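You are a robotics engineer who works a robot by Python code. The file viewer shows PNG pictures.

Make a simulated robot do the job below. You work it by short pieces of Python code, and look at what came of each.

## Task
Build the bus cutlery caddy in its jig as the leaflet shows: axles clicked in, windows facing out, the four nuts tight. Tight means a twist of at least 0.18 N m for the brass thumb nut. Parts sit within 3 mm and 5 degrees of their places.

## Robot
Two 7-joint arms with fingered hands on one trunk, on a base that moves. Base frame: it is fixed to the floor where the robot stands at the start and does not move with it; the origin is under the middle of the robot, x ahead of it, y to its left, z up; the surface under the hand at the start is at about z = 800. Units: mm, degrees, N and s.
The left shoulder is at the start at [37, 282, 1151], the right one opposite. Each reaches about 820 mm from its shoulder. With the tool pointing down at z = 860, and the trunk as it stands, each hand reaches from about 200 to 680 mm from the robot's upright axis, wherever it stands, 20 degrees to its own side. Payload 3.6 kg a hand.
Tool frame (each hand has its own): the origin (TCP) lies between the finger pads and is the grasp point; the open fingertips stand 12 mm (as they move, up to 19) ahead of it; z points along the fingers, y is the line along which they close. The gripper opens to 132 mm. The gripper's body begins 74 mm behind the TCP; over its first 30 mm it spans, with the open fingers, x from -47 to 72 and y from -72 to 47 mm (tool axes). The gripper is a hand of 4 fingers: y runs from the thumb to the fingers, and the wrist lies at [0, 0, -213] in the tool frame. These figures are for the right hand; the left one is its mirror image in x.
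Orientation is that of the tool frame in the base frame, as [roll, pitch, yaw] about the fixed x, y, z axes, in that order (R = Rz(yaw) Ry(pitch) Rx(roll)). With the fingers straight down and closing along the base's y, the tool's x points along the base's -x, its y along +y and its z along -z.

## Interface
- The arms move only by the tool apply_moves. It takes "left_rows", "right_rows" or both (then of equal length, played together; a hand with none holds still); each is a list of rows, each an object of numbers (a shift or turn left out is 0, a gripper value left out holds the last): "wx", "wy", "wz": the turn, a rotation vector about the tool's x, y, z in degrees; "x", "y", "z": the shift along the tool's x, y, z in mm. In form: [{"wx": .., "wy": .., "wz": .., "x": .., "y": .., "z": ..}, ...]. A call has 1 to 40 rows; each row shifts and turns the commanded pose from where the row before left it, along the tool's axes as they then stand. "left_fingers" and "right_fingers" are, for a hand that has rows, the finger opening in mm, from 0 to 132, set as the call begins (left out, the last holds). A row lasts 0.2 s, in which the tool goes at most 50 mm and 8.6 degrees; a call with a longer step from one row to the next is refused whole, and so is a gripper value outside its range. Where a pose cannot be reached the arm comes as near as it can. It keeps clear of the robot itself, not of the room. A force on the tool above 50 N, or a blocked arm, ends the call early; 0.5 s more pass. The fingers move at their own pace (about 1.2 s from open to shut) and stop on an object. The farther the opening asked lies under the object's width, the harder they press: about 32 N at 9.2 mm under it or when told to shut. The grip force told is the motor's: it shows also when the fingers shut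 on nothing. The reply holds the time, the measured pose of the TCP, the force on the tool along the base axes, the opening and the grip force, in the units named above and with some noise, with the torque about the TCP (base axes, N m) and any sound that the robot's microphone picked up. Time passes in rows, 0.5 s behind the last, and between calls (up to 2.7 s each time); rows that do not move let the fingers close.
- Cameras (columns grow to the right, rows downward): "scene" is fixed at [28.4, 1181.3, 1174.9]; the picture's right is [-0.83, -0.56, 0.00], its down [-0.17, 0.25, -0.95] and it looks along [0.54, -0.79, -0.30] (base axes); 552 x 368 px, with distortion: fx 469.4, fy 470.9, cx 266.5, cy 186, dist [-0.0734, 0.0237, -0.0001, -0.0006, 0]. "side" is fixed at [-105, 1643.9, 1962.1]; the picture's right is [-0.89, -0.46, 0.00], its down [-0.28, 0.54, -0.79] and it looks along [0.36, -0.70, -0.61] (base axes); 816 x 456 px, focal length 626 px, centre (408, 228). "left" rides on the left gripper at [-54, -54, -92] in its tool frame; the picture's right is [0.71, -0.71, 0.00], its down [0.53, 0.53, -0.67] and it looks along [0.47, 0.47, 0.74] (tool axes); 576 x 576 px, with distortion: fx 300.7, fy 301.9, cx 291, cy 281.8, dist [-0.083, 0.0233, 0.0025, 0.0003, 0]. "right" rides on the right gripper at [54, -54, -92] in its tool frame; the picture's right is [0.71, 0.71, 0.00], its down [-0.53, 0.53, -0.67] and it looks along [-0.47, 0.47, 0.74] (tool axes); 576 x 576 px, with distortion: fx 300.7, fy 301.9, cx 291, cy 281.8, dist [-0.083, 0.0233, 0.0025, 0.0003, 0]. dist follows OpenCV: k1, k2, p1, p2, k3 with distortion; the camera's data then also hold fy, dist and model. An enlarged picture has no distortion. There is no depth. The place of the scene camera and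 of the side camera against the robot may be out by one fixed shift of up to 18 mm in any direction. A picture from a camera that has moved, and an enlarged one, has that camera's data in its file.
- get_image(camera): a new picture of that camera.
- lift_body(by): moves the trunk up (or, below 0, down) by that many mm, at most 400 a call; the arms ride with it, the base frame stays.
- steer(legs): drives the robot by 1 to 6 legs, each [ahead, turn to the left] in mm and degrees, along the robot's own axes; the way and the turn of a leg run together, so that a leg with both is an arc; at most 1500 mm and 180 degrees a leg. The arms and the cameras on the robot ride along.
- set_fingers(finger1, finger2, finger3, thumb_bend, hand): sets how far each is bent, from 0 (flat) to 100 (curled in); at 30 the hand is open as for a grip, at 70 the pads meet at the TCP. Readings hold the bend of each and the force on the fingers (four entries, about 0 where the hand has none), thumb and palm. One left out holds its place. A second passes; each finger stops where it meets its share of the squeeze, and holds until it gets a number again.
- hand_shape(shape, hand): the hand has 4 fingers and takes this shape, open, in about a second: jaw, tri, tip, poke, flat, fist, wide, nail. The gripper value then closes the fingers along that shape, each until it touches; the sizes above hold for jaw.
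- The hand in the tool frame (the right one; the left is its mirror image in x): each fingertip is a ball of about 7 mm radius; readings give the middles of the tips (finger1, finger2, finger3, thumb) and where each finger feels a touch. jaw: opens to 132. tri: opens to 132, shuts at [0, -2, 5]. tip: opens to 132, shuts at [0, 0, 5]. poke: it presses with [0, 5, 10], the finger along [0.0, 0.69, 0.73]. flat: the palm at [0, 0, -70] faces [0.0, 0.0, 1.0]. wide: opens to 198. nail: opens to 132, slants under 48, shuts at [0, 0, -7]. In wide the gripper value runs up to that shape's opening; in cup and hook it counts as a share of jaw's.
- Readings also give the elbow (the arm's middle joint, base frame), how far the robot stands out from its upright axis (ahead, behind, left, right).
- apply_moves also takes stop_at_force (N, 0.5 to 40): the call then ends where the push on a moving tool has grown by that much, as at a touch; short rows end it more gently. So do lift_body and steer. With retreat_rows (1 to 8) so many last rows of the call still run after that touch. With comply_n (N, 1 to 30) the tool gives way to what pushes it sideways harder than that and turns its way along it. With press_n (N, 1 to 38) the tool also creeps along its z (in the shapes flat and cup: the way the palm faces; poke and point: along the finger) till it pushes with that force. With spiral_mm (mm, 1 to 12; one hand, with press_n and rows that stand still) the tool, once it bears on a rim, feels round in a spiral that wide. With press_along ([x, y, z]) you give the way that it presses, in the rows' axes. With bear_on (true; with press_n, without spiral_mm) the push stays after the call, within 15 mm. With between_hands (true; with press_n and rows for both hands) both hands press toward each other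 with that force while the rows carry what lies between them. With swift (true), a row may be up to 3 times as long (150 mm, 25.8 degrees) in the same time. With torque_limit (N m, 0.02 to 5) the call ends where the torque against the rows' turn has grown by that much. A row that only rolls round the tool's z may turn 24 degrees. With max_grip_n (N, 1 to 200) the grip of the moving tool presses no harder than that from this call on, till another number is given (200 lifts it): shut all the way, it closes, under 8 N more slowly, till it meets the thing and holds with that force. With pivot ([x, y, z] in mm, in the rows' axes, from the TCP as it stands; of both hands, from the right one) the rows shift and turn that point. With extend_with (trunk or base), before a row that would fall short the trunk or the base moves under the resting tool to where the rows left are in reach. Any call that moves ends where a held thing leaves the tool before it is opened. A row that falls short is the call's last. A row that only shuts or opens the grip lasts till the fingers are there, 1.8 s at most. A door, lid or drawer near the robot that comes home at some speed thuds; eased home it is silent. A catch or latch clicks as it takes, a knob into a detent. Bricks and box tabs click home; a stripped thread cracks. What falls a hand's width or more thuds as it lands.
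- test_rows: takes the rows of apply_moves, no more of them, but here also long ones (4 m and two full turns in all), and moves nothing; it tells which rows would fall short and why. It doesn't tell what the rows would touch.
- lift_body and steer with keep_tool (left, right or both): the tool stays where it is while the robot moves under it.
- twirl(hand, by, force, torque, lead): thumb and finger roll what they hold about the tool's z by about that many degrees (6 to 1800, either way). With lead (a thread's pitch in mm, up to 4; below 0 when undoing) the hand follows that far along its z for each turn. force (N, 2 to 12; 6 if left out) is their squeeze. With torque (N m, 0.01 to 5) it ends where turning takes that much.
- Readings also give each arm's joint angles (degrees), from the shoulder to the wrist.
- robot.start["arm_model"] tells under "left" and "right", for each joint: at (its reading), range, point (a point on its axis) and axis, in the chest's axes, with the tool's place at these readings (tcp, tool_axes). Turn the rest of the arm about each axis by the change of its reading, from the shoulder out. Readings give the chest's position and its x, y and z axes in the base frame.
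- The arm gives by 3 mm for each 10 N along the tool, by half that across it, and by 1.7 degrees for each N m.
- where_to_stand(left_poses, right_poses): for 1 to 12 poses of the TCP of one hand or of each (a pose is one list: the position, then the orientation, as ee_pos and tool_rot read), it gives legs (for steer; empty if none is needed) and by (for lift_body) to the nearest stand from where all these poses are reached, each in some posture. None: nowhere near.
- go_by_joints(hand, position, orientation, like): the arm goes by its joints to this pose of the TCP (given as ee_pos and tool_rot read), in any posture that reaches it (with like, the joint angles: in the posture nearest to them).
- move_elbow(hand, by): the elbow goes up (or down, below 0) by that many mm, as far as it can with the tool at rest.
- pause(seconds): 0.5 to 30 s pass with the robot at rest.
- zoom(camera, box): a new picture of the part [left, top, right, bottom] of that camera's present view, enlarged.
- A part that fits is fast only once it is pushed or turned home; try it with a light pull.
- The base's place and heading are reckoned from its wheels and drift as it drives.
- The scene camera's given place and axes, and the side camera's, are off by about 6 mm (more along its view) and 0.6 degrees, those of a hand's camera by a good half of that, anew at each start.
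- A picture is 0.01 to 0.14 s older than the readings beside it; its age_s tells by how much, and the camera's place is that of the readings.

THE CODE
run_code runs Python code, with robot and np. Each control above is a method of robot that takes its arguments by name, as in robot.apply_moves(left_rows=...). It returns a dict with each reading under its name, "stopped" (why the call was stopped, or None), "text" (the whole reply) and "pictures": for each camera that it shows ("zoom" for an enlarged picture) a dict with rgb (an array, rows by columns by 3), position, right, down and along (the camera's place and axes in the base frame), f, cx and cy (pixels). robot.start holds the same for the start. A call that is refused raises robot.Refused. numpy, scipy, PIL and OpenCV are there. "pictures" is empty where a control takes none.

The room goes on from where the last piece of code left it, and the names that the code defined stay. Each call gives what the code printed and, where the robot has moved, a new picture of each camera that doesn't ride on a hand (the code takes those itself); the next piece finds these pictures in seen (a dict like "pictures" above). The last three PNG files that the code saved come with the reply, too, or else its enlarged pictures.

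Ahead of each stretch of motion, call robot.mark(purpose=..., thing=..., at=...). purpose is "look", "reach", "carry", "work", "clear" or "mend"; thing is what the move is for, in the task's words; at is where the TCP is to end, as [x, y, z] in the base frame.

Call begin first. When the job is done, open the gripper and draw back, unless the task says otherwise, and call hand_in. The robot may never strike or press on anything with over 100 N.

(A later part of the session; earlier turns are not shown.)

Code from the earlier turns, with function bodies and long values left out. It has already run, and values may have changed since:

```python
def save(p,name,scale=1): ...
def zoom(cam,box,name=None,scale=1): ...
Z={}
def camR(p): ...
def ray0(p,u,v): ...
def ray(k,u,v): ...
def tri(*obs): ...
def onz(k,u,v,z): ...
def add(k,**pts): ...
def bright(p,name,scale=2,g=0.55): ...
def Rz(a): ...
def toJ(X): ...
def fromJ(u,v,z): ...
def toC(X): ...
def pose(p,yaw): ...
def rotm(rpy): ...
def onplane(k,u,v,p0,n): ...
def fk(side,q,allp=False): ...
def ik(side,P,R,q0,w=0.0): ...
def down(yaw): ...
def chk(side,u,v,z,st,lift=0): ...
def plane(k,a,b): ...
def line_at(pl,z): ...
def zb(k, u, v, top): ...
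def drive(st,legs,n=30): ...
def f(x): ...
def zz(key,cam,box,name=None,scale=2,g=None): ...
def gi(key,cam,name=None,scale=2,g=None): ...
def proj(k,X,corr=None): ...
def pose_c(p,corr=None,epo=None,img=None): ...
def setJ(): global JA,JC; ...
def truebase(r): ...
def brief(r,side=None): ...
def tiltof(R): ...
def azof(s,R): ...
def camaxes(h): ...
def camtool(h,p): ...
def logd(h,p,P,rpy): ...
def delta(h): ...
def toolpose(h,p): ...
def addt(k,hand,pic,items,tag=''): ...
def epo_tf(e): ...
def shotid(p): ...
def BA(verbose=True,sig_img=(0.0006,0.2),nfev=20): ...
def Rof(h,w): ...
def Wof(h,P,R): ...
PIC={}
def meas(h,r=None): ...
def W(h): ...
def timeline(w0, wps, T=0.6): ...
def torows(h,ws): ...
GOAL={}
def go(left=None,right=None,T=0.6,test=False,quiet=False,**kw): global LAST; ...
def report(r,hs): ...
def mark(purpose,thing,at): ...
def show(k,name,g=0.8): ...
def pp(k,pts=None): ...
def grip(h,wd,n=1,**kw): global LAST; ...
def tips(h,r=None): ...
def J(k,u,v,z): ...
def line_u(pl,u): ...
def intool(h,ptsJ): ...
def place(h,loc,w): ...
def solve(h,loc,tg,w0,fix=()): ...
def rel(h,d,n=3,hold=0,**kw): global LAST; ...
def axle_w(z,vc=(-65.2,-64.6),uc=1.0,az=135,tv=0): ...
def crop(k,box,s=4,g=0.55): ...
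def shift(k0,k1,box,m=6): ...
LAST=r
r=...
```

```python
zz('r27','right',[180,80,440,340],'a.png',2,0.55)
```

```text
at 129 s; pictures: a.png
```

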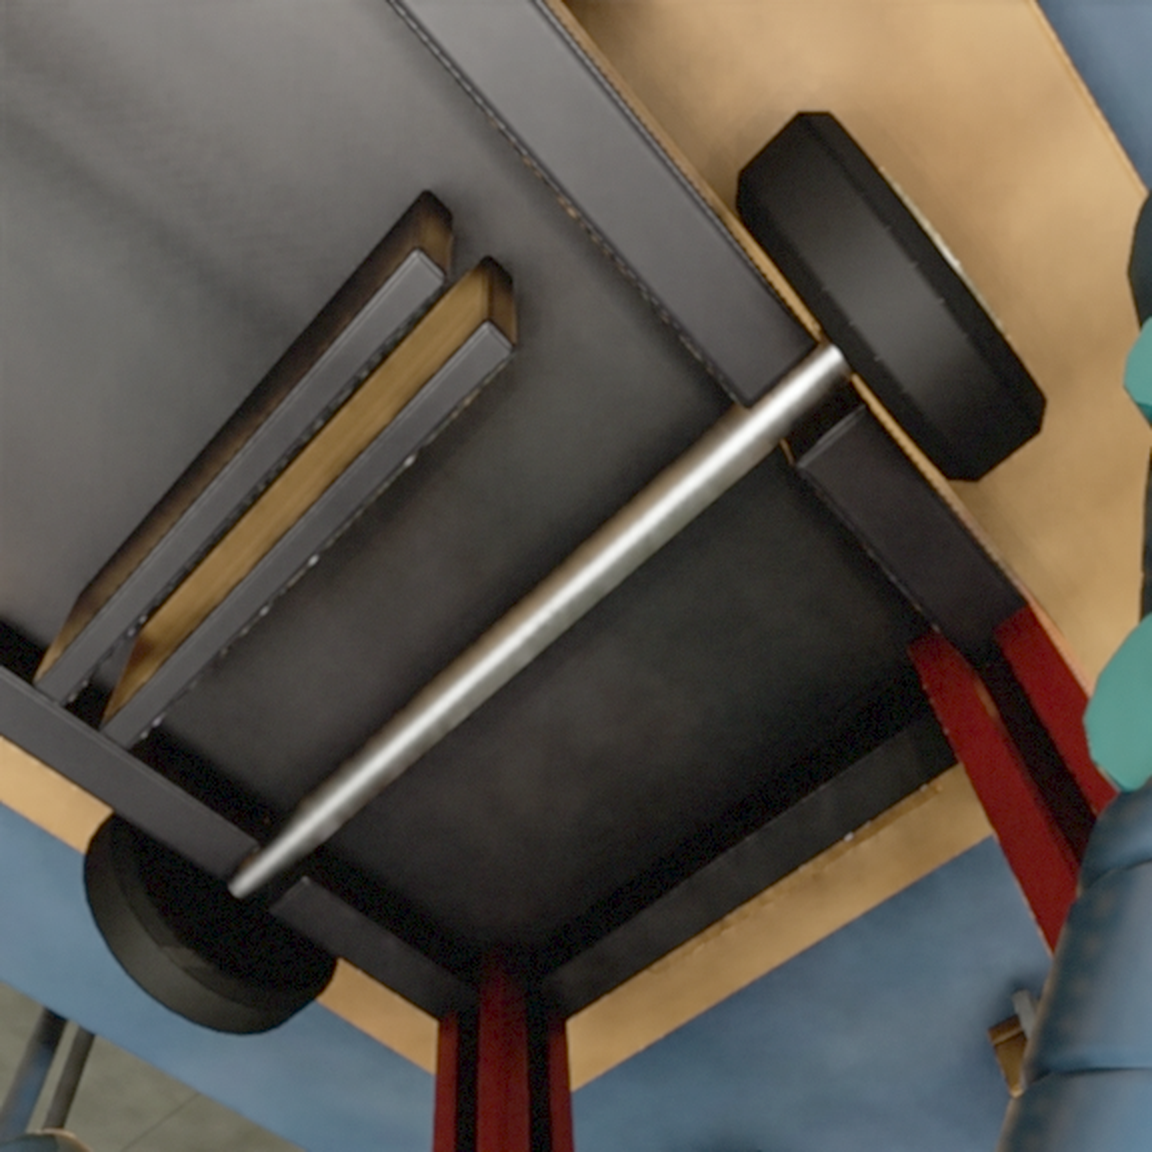

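```python
for n,p in dict(a=(818,343),b=(748,407),c=(866,406),d=(795,464),e=(262,846),f=(304,876),g=(268,910)).items(): print(n,J('r27',*p,835.3))
print('ribs',[J('r27',*p,846.7).round(1) for p in[(417,249),(445,276),(488,320),(515,347),(33,683),(62,706),(101,730),(128,749)]])
print('tread',J('r27',918,264,850.3),J('r27',942,301,850.3),J('r27',878,359,850.3))
print('rod ends',J('r27',838,357,833),J('r27',236,889,833))
print(W('right'))
```

```text
a [ 48.  -61.5 835.3]
b [ 39.42 -61.68 835.3 ]
c [ 47.85 -69.94 835.3 ]
d [ 39.28 -69.82 835.3 ]
e [-40.44 -62.8  835.3 ]
f [-40.58 -69.98 835.3 ]
g [-48.86 -70.43 835.3 ]
ribs [array([ 29.2, -26.7, 846.7]), array([ 29.4, -29.8, 846.7]), array([ 29.4, -34.9, 846.7]), array([ 29.5, -38.2, 846.7]), array([-31.3, -26.7, 846.7]), array([-31.6, -30.4, 846.7]), array([-31.3, -35.2, 846.7]), array([-31.3, -38.7, 846.7])]
tread [ 58.37 -55.99 850.3 ] [ 58.22 -59.89 850.3 ] [ 51.78 -60.13 850.3 ]
rod ends [ 48.49 -64.95 833.  ] [-50.77 -66.   833.  ]
[ -2.13 -63.38 872.62  45.21   0.33  -0.03]
at 129 s; pictures: none, as the robot has not moved
```

```python
r=rel('right',[1.4,-2.2,-22.3,-0.2,-0.3,0],n=4,stop_at_force=4)
r=robot.set_fingers(finger1=31,finger3=31,hand='right'); LAST=r; report(r,['right']); tips('right')
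zz('r28','right',[140,40,480,380],'a.png',2,0.55)
zz('h43','scene',[300,160,392,235],'b.png',2,0.6)
```

```text
t 129.9 stopped None
right W[ -1.29 -66.72 849.54  45.16   0.35  -0.02] err[-0.55 -1.14 -0.78  0.15  0.31  0.01] F[-0.51  0.07  0.  ] M[ 0.01 -0.02 -0.01] w 110.3 g 0.1 q[  63   36 -111  113   49  -59 -152]
right joints allow a turn about the tool's z of: [360.0, -60.0]
t 130.7 stopped None
right W[ -1.16 -66.61 849.71  45.16   0.32  -0.03] err[-0.43 -1.03 -0.61  0.15  0.29  0.  ] F[ 0.35 -0.78  0.6 ] M[0.05 0.01 0.08] w 107.4 g 0.1 q[  63   36 -111  113   49  -59 -152]
tips [[71.0, -0.1, 5.1], [-0.4, 98.5, -11.1], [-70.7, 0.1, 6.0], [-0.3, -97.8, -12.2]] forces [0.1, 0.0, 0.0, 0.0, 0.0, 0.1] bend [31.0, 0.0, 31.0, 5.0] {}
at 131 s; pictures: scene, side, a.png, b.png
```

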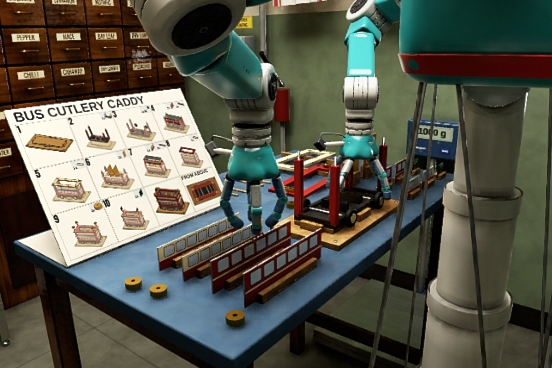

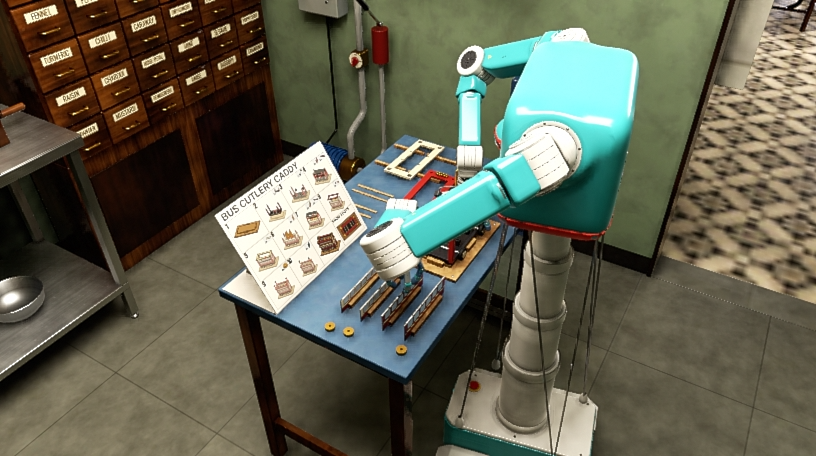

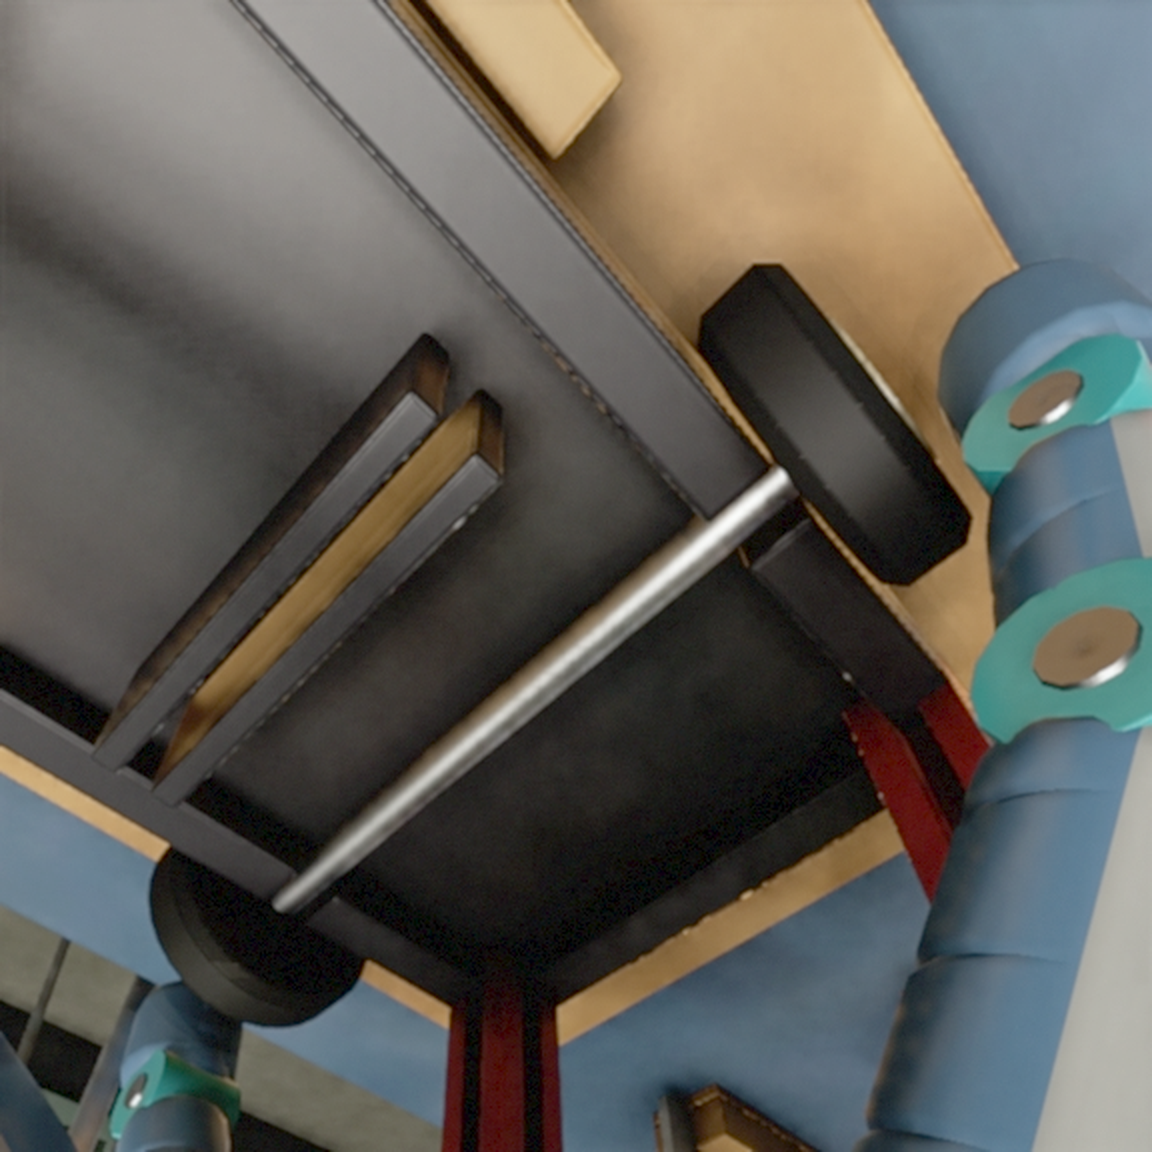

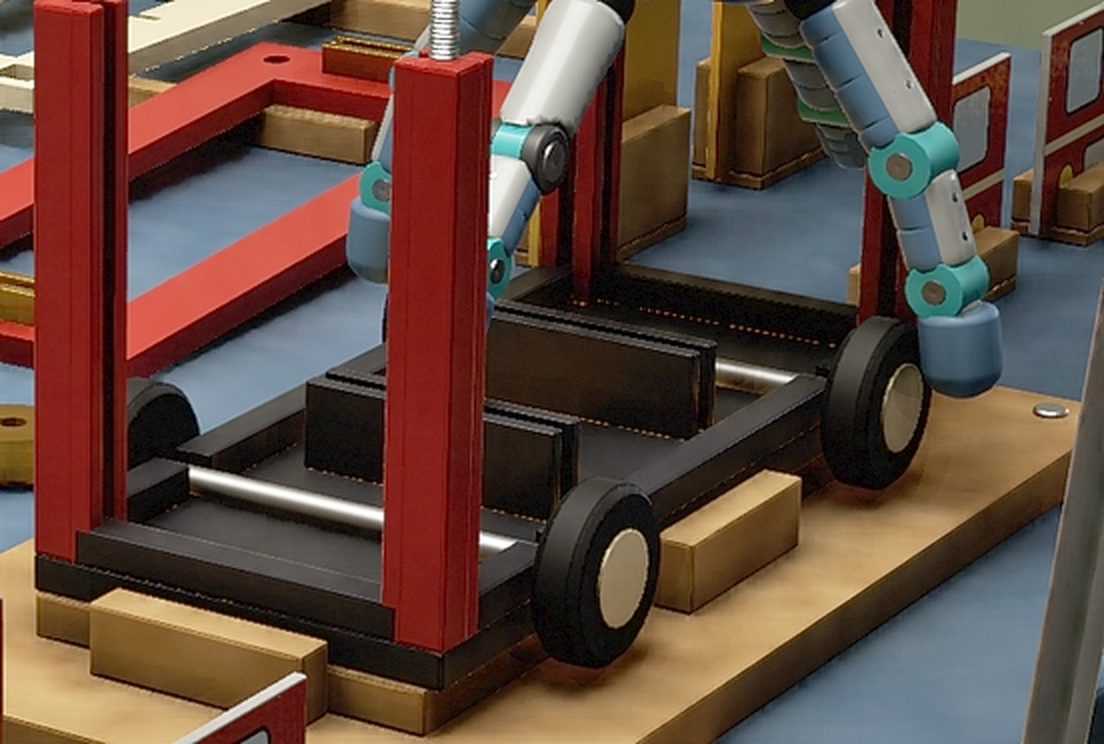

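```python
for n,p in dict(a=(768,466),b=(708,520),c=(810,519),d=(752,569),f=(335,895)).items(): print(n,J('r28',*p,835.3))
print('ribs',[J('r28',*p,846.7).round(1) for p in[(412,390),(438,414),(478,453),(502,477),(92,755),(117,771),(152,792),(174,806)]])
print('tread',J('r28',886,435,850.3))
print('rod ends',J('r28',786,481,833),J('r28',280,904,833))
print(W('right'))
```

```text
a [ 47.7 -61.3 835.3]
b [ 39.25 -61.62 835.3 ]
c [ 47.57 -69.77 835.3 ]
d [ 39.25 -70.2  835.3 ]
f [-40.25 -69.75 835.3 ]
ribs [array([ 29.3, -26.7, 846.7]), array([ 29.4, -29.8, 846.7]), array([ 29.5, -35. , 846.7]), array([ 29.4, -38.3, 846.7]), array([-31.2, -26.9, 846.7]), array([-31.3, -30.4, 846.7]), array([-31.2, -35.3, 846.7]), array([-31.3, -38.6, 846.7])]
tread [ 58.34 -59.63 850.3 ]
rod ends [ 47.96 -65.24 833.  ] [-50.44 -65.97 833.  ]
[ -1.16 -66.61 849.71  45.16   0.32  -0.03]
at 131 s; pictures: none, as the robot has not moved
```

```python
r=robot.set_fingers(finger1=36,finger3=36,hand='right'); LAST=r; report(r,['right']); tips('right')
zz('r29','right',[140,40,480,380],'a.png',2,0.55)
zz('h44','scene',[300,160,392,235],None,2,0.6)
for n,b in dict(post1=(10,230,70,290),post2=(190,250,250,330),w2=(420,170,465,240),w1=(270,250,330,330),rib=(290,160,345,230)).items(): print(n,shift('h43','h44',b))
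```

```text
t 132.0 stopped None
right W[ -1.07 -66.73 849.52  45.14   0.32  -0.01] err[-0.34 -1.14 -0.8   0.13  0.28  0.02] F[0.07 0.41 0.2 ] M[ 0.01 -0.06 -0.03] w 103.7 g 6.3 q[  63   36 -111  113   49  -59 -152]
tips [[64.4, -0.4, 5.4], [-0.4, 98.5, -11.1], [-64.8, -0.2, 4.1], [-0.3, -97.8, -12.2]] forces [6.8, 0.0, 6.6, 0.1, 0.1, 0.0] bend [35.0, 0.0, 35.0, 5.0] {'right_touch': [[60.0, -0.2, 5.6], None, [-60.9, 0.3, 4.1], None]}
post1 [0. 0. 1.]
post2 [0. 0. 1.]
w2 [ 1.88 -0.12  0.85]
w1 [0. 0. 1.]
rib [0.   0.   0.99]
at 132 s; pictures: scene, side, a.png
```

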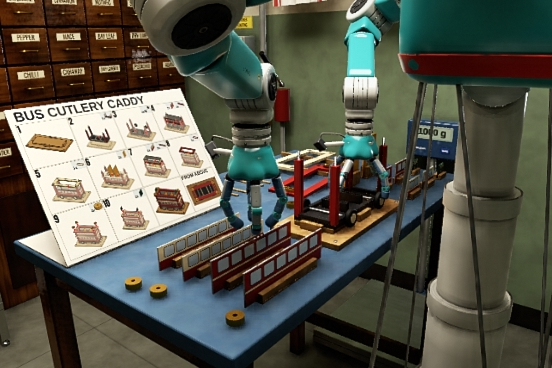

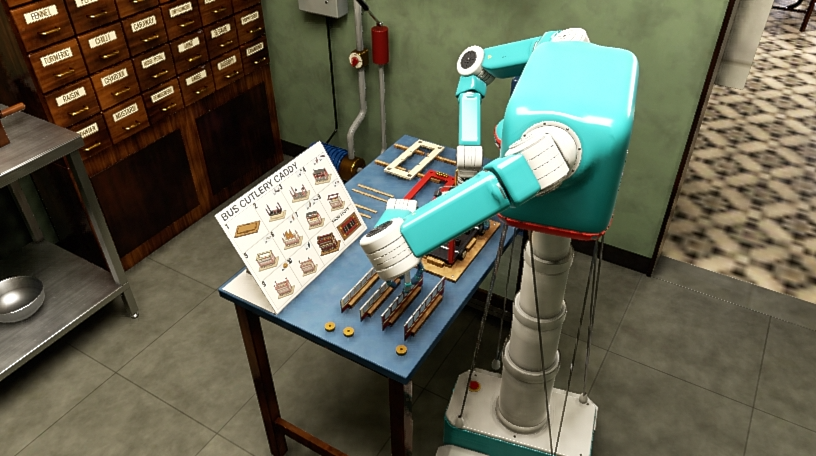

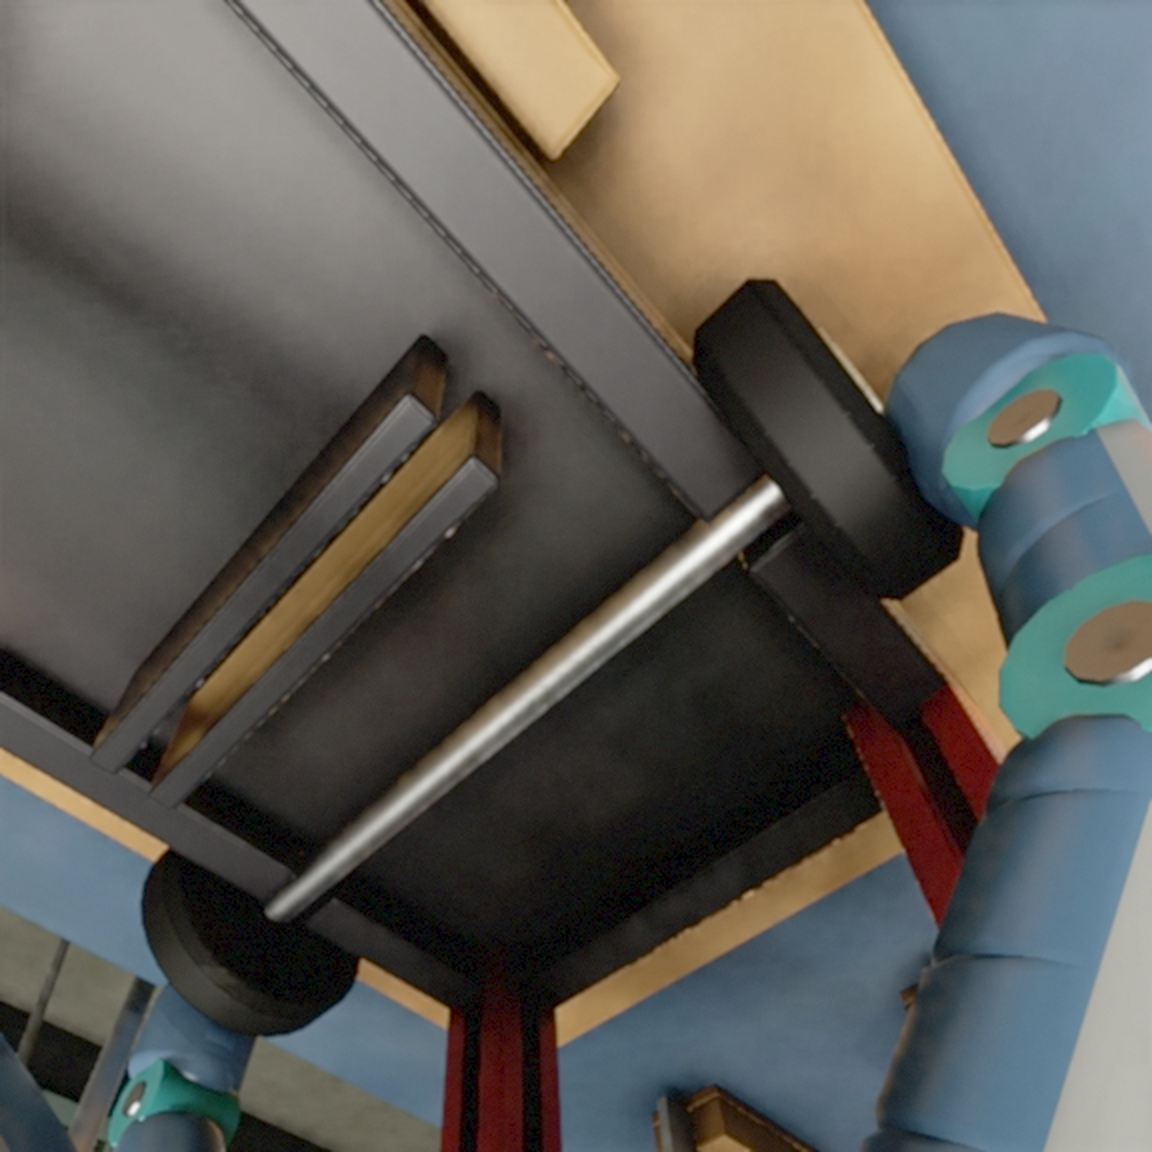

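```python
print('rod ends',J('r29',773,492,833),J('r29',272,914,833), 'ribs',[J('r29',*p,846.7).round(1) for p in[(409,392),(476,455),(91,756),(151,793)]])
r=rel('right',[1.2,0.5,9.5,0,0,0],n=3)
zz('r30','right',[140,40,480,380],'a.png',2,0.55)
zz('h45','scene',[300,160,392,235],'b.png',2,0.6)
for n,b in dict(post1=(10,230,70,290),post2=(190,250,250,330),w1=(270,250,330,330),rib=(290,160,345,230)).items(): print(n,shift('h43','h45',b))
```

```text
rod ends [ 46.29 -65.29 833.  ] [-53.06 -66.46 833.  ] ribs [array([ 29.2, -26.7, 846.7]), array([ 29.3, -35.1, 846.7]), array([-31.1, -27. , 846.7]), array([-31.1, -35.3, 846.7])]
t 132.9 stopped None
right W[  1.41 -66.16 859.9   45.14   0.31  -0.02] err[ 1.28  0.07  0.88  0.   -0.   -0.01] F[-0.26  0.98 -0.9 ] M[-0.04 -0.01  0.  ] w 104.2 g 7.6 q[  64   36 -110  114   50  -59 -152]
right joints allow a turn about the tool's z of: [360.0, -60.0]
post1 [0.   0.   0.99]
post2 [-0.12  0.    0.96]
w1 [0.   0.12 1.  ]
rib [0.25 0.25 0.69]
at 133 s; pictures: scene, side, a.png, b.png
```

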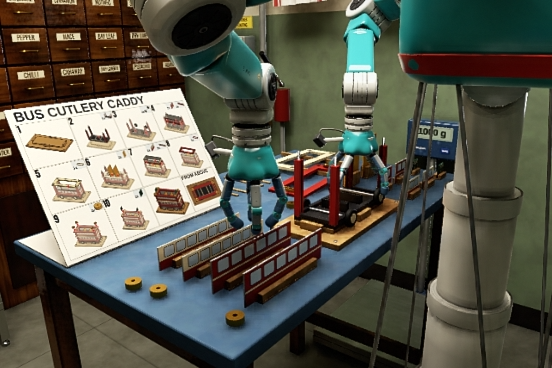

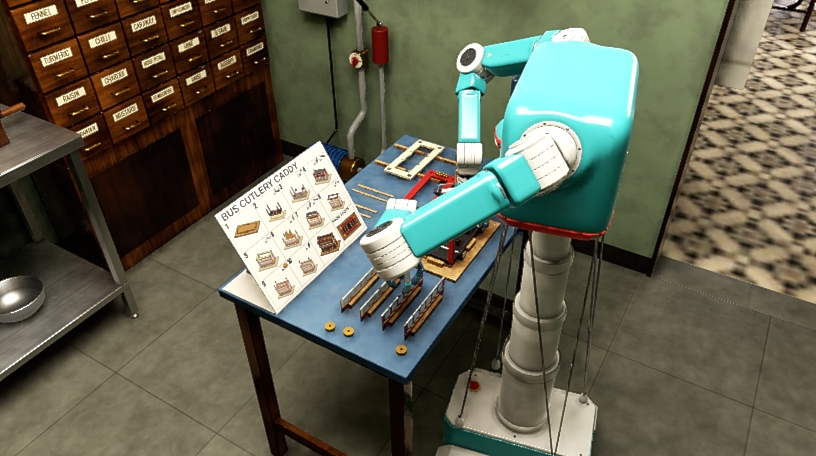

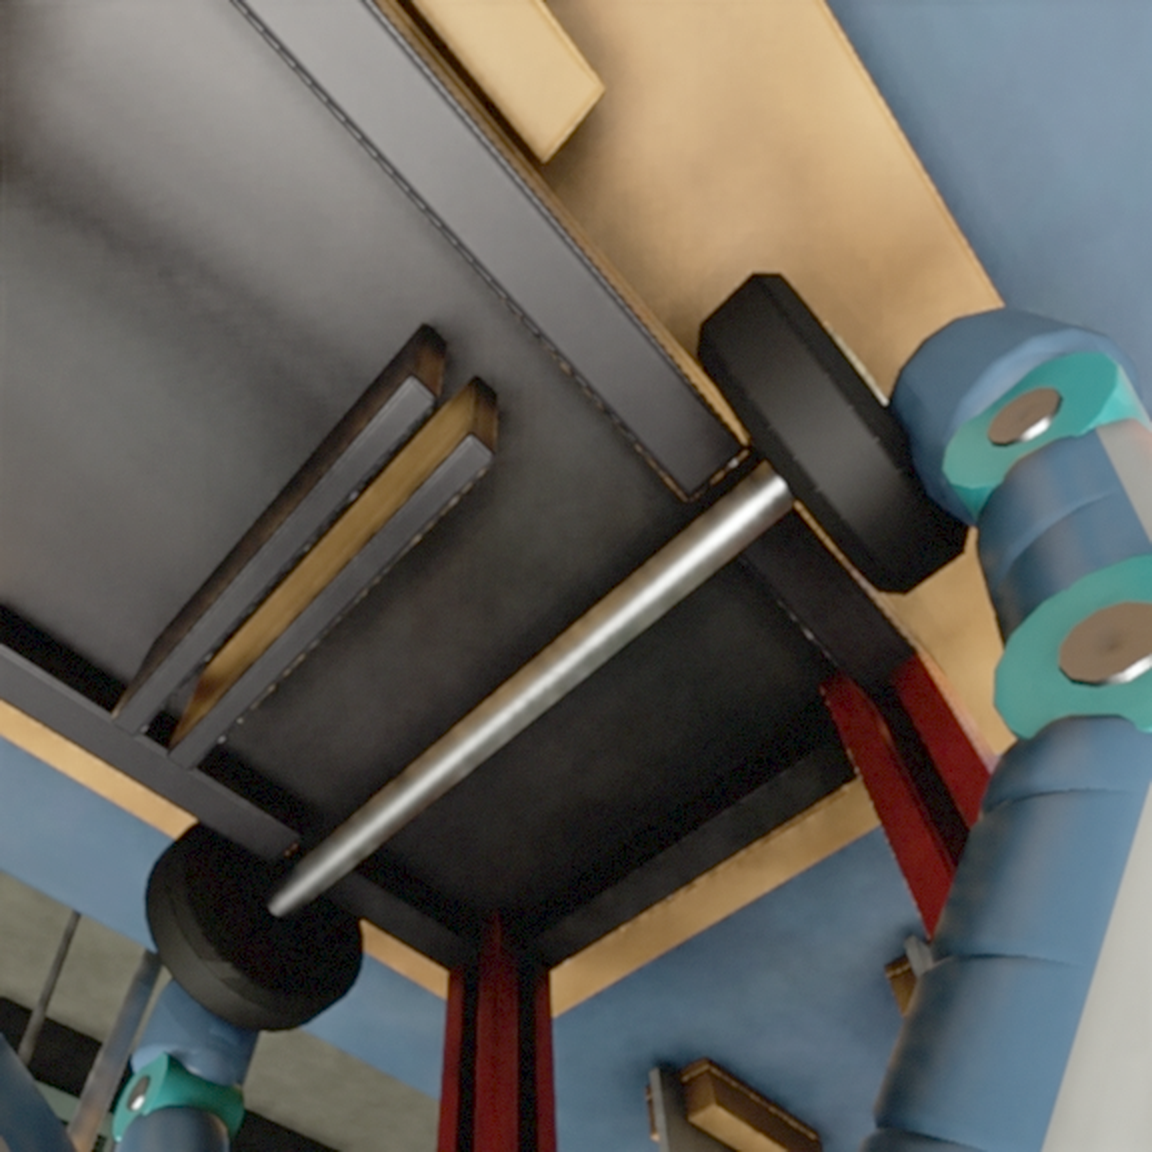

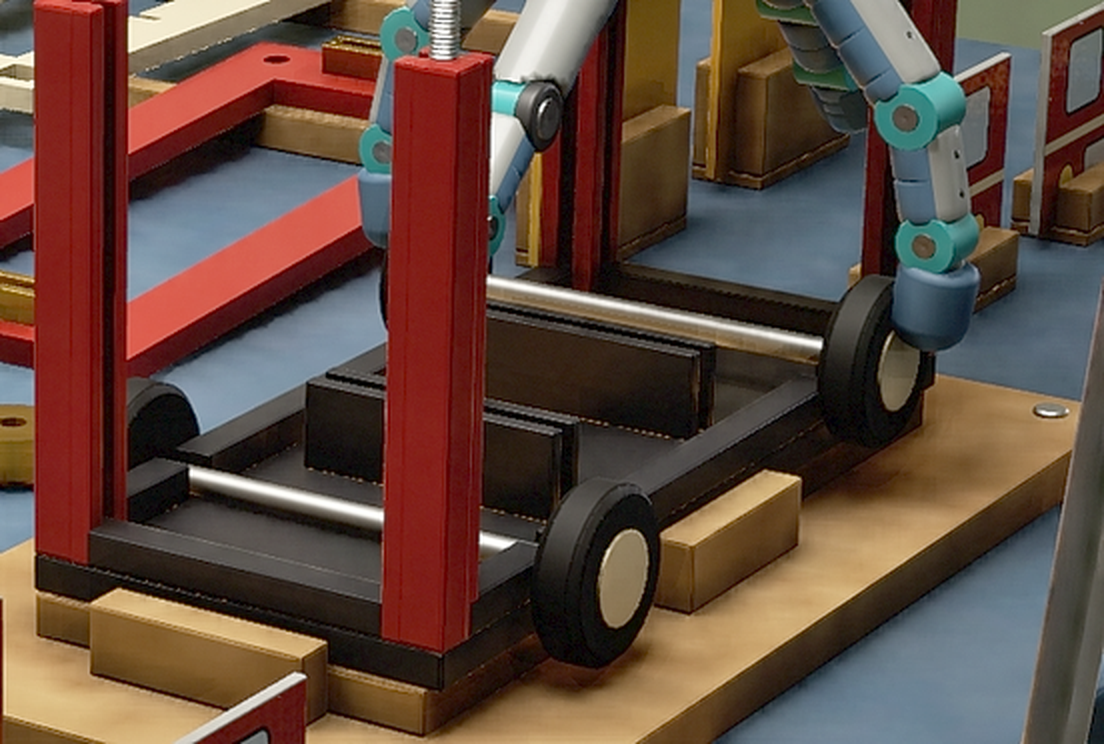

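```python
print('rod ends',J('r30',778,486,843.3),J('r30',275,910,843.3), 'ribs',[J('r30',*p,846.7).round(1) for p in[(411,374),(472,433),(113,716),(168,751)]])
print('notch',J('r30',749,447,835.3),J('r30',689,500,835.3),J('r30',302,836,835.3))
print(W('right'))
```

```text
rod ends [ 49.57 -64.58 843.3 ] [-49.53 -65.72 843.3 ] ribs [array([ 30. , -26.6, 846.7]), array([ 30.1, -35.1, 846.7]), array([-30.2, -26.7, 846.7]), array([-30.2, -35. , 846.7])]
notch [ 49.12 -62.09 835.3 ] [ 40.04 -62.2  835.3 ] [-39.89 -62.4  835.3 ]
[  1.41 -66.16 859.9   45.14   0.31  -0.02]
at 133 s; pictures: none, as the robot has not moved
```

```python
mark('work','second axle',(0,-66,848))
w=W('right'); ws=[w+np.array([0,-0.3*min(1,d/6),-d,0,0,0]) for d in [0,3.5,7,9,10,10.8,11.6,12.4,13.2,14]]
GOAL['right']=ws[-1]
r=robot.apply_moves(right_rows=torows('right',ws),stop_at_force=4); LAST=r; report(r,['right']); tips('right')
zz('r31','right',[140,40,480,380],'a.png',2,0.55)
zz('h46','scene',[300,160,392,235],'b.png',2,0.6)
for n,b in dict(post1=(10,230,70,290),post2=(190,250,250,330),w1=(270,250,330,330)).items(): print(n,shift('h43','h46',b))
```

```text
t 134.9 stopped stopped in row 8 (right hand): the force on the tool changed by as much as was asked; the commanded pose now lies on the row's line, as far along as the tool got
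right W[ -0.14 -65.36 849.89  45.08   0.41   0.01] err[-1.55  1.1   3.99 -0.07  0.1   0.03] F[-1.21 -1.38  3.4 ] M[ 0.02  0.   -0.01] w 104.2 g 7.3 q[  62   36 -110  112   49  -59 -153]
right joints allow a turn about the tool's z of: [360.0, -60.0]
heard: snap
stopped in row 8 (right hand): the force on the tool changed by as much as was asked; the commanded pose now lies on the row's line, as far along as the tool got
tips [[64.4, -0.4, 5.4], [-0.4, 98.5, -11.1], [-64.1, 0.3, 4.3], [-0.3, -97.8, -12.2]] forces [7.1, 0.1, 7.8, 0.0, 0.0, 0.0] bend [35.0, 0.0, 35.0, 5.0] {'right_touch': [[61.1, -0.1, 4.8], None, [-60.1, -0.1, 5.2], None]}
post1 [0. 0. 1.]
post2 [0. 0. 1.]
w1 [0. 0. 1.]
at 135 s; pictures: scene, side, a.png, b.png
```

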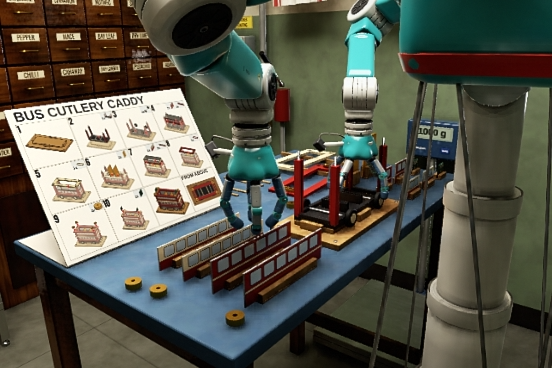

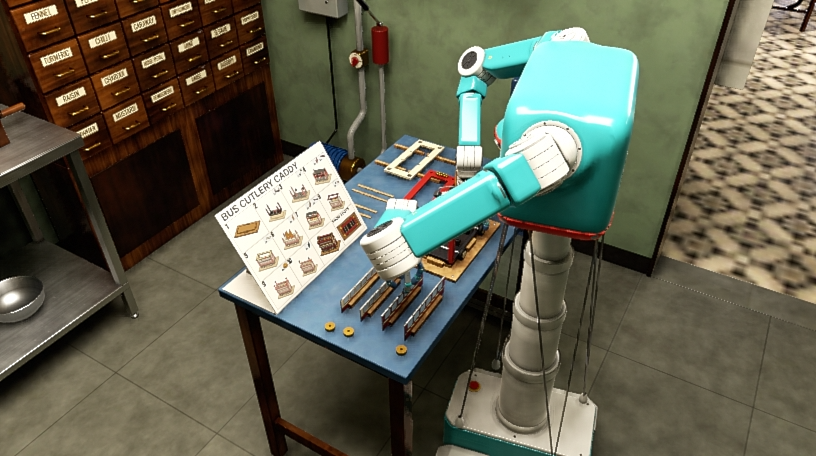

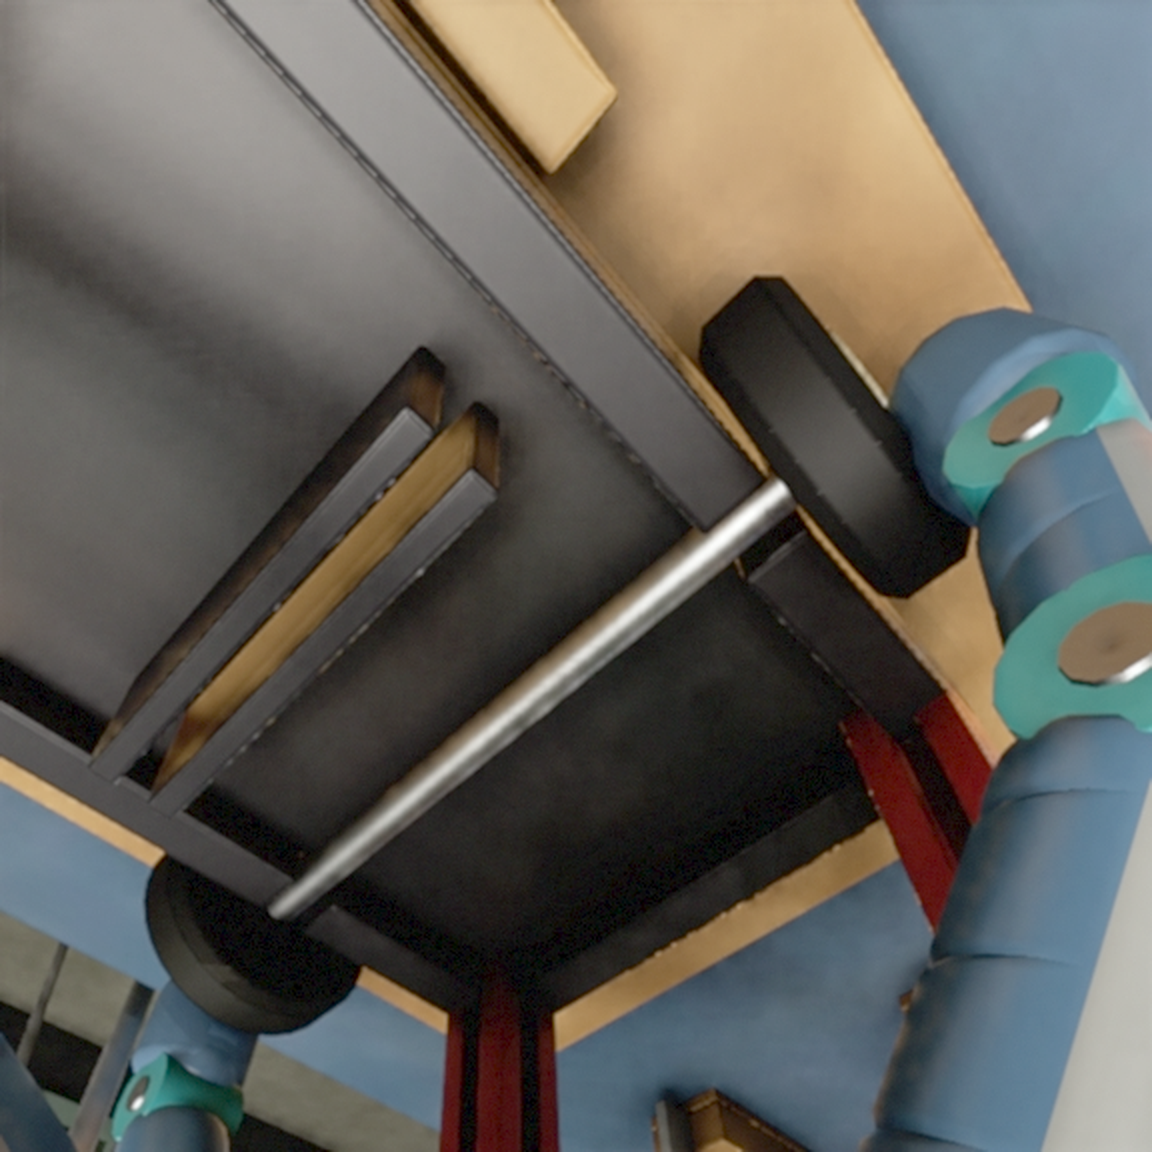

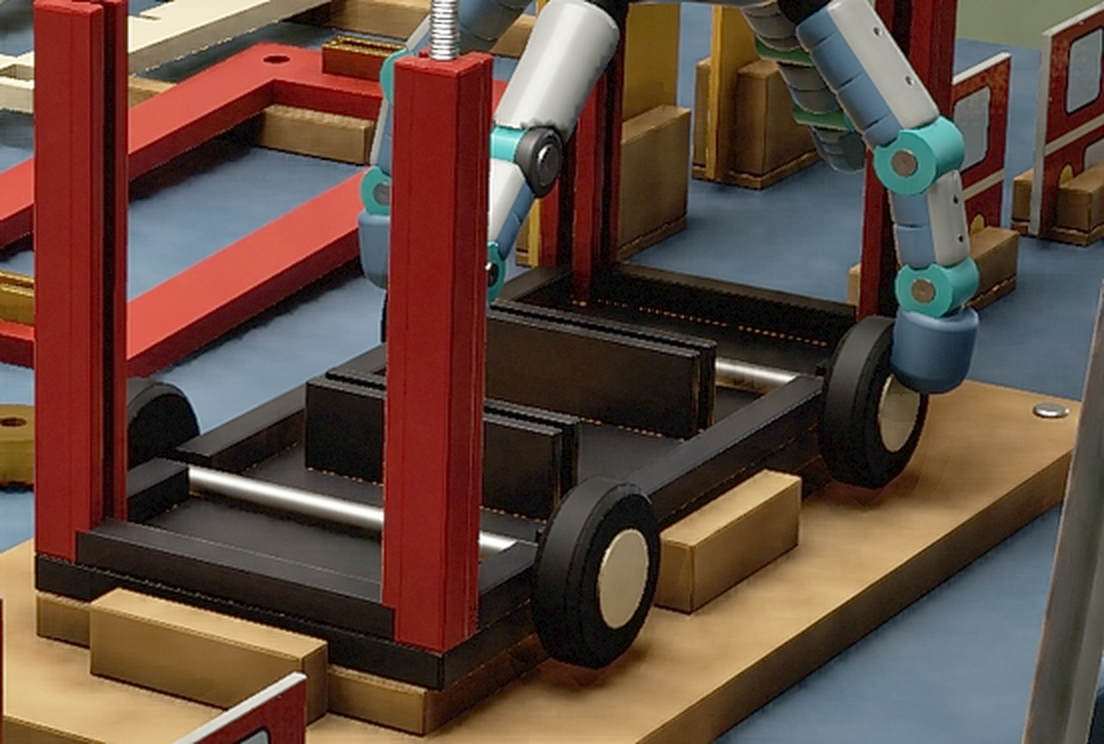

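```python
mark('clear','second axle',(0,-65,1004))
r=robot.set_fingers(finger1=27,finger3=27,hand='right'); LAST=r; report(r,['right']); tips('right')
zz('r32','right',[140,40,480,380],'a.png',2,0.55)
zz('h47','scene',[300,160,392,235],'b.png',2,0.6)
for n,b in dict(post1=(10,230,70,290),post2=(190,250,250,330),w1=(270,250,330,330),w2=(410,200,445,250)).items(): print(n,shift('h46','h47',b))
```

```text
t 136.0 stopped None
right W[ -0.26 -66.27 849.25  45.08   0.29   0.01] err[-1.66  0.19  3.35 -0.06 -0.02  0.03] F[0.99 0.16 0.  ] M[ 0.   -0.02  0.  ] w 110.1 g 0.0 q[  62   36 -110  112   49  -59 -154]
tips [[75.9, -0.2, 4.1], [-0.4, 98.5, -11.1], [-75.2, -0.6, 4.0], [-0.3, -97.8, -12.2]] forces [0.0, 0.1, 0.0, 0.0, 0.1, 0.0] bend [27.0, 0.0, 27.0, 5.0] {}
post1 [0. 0. 1.]
post2 [-0.12  0.    0.97]
w1 [0. 0. 1.]
w2 [ 0.   -0.12  0.99]
at 136 s; pictures: scene, side, a.png, b.png
```

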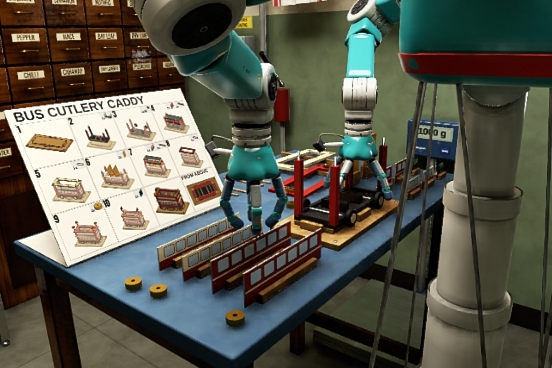

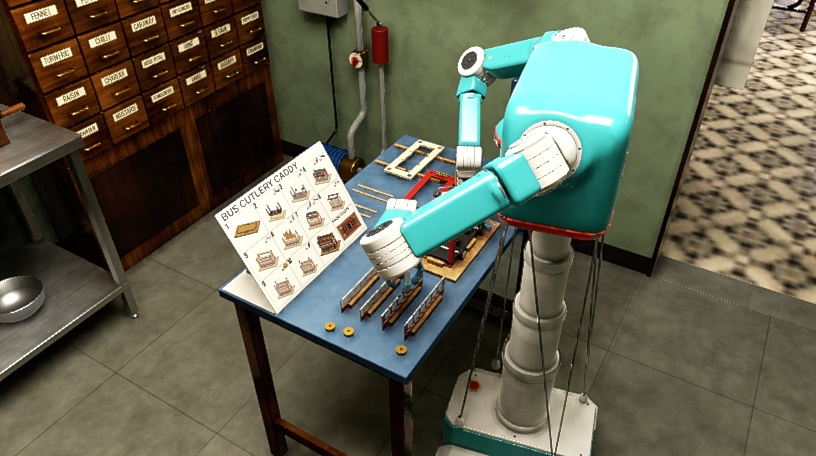

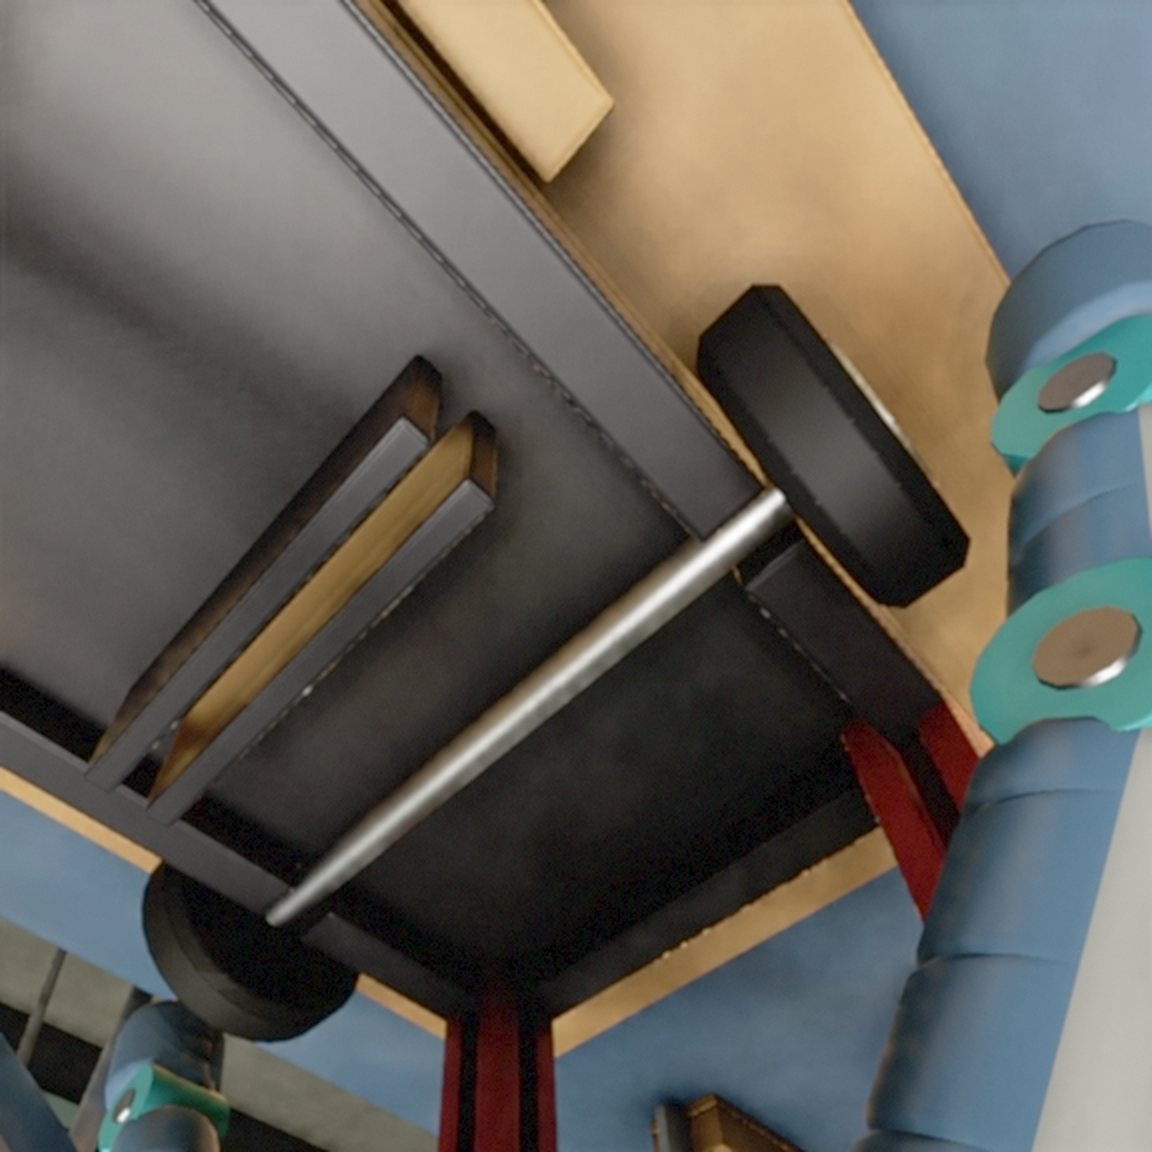

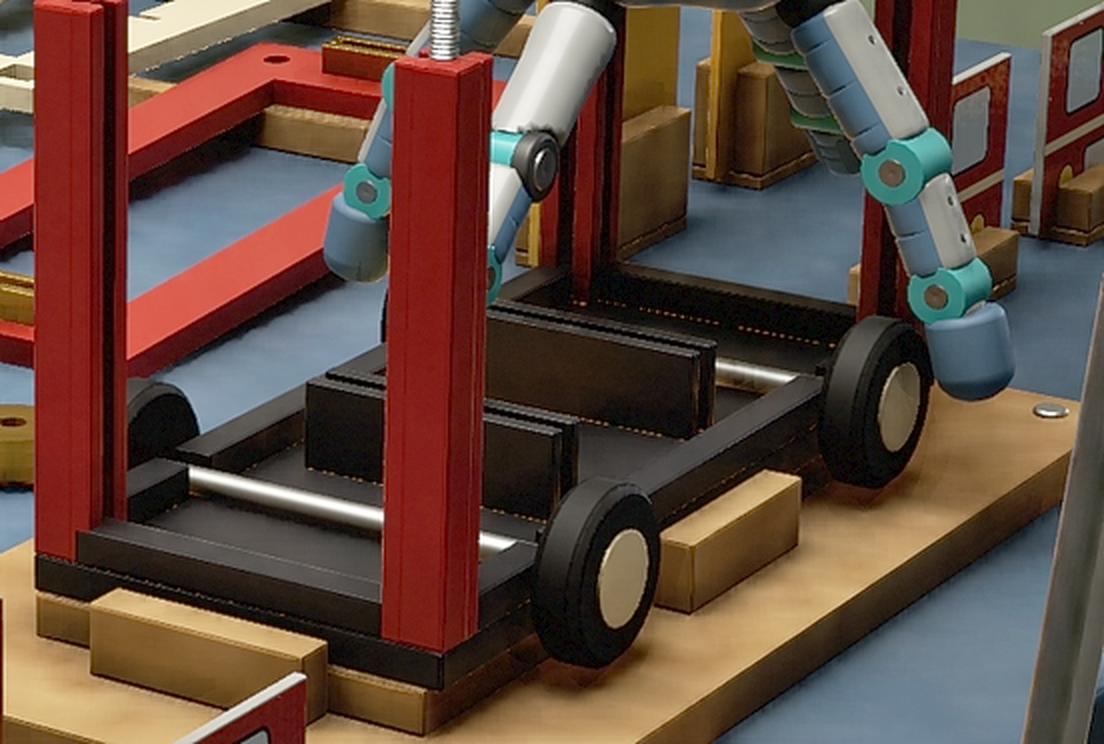

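```python
print(meas('left')); show(PIC['left'],'a.png',0.6)
print(LAST['left_fingertips'],LAST['left_grip_width'])
```

```text
[ -6.44 299.88 893.94   0.08   0.1    0.23]
[[-24.1, -0.1, 5.0], [-0.4, 23.1, 5.1], [24.1, 0.4, 5.9], [0.0, -23.4, 4.8]] 33.0
at 136 s; pictures: a.png
```

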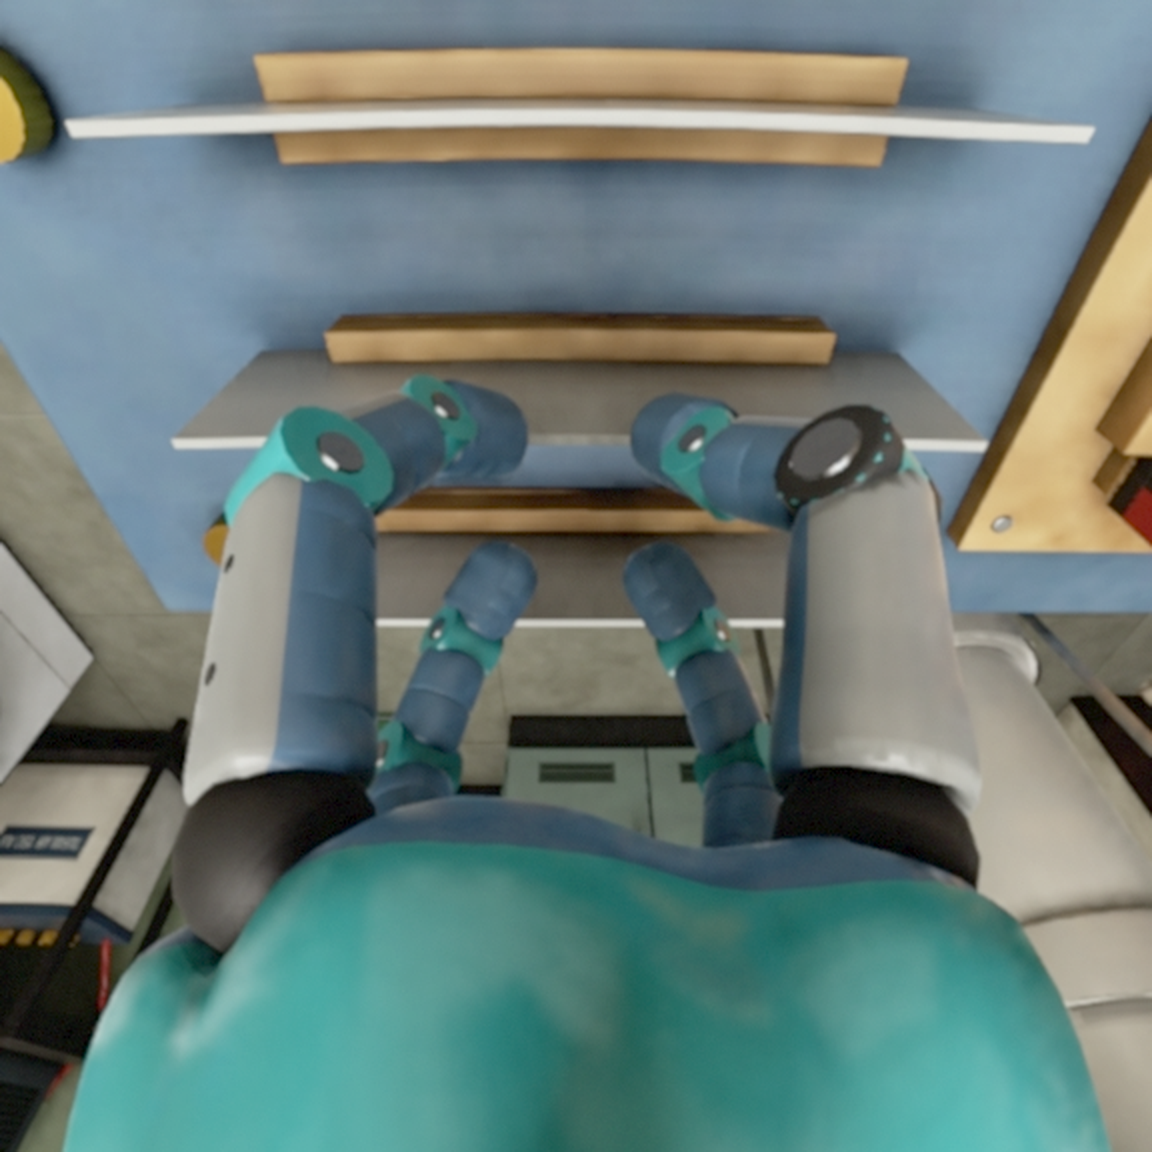

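```python
zz('l6','left',[70,150,166,246],'a.png',2,0.7)
zz('l7','left',[414,150,510,246],'b.png',2,0.7)
```

```text
at 136 s; pictures: a.png, b.png
```

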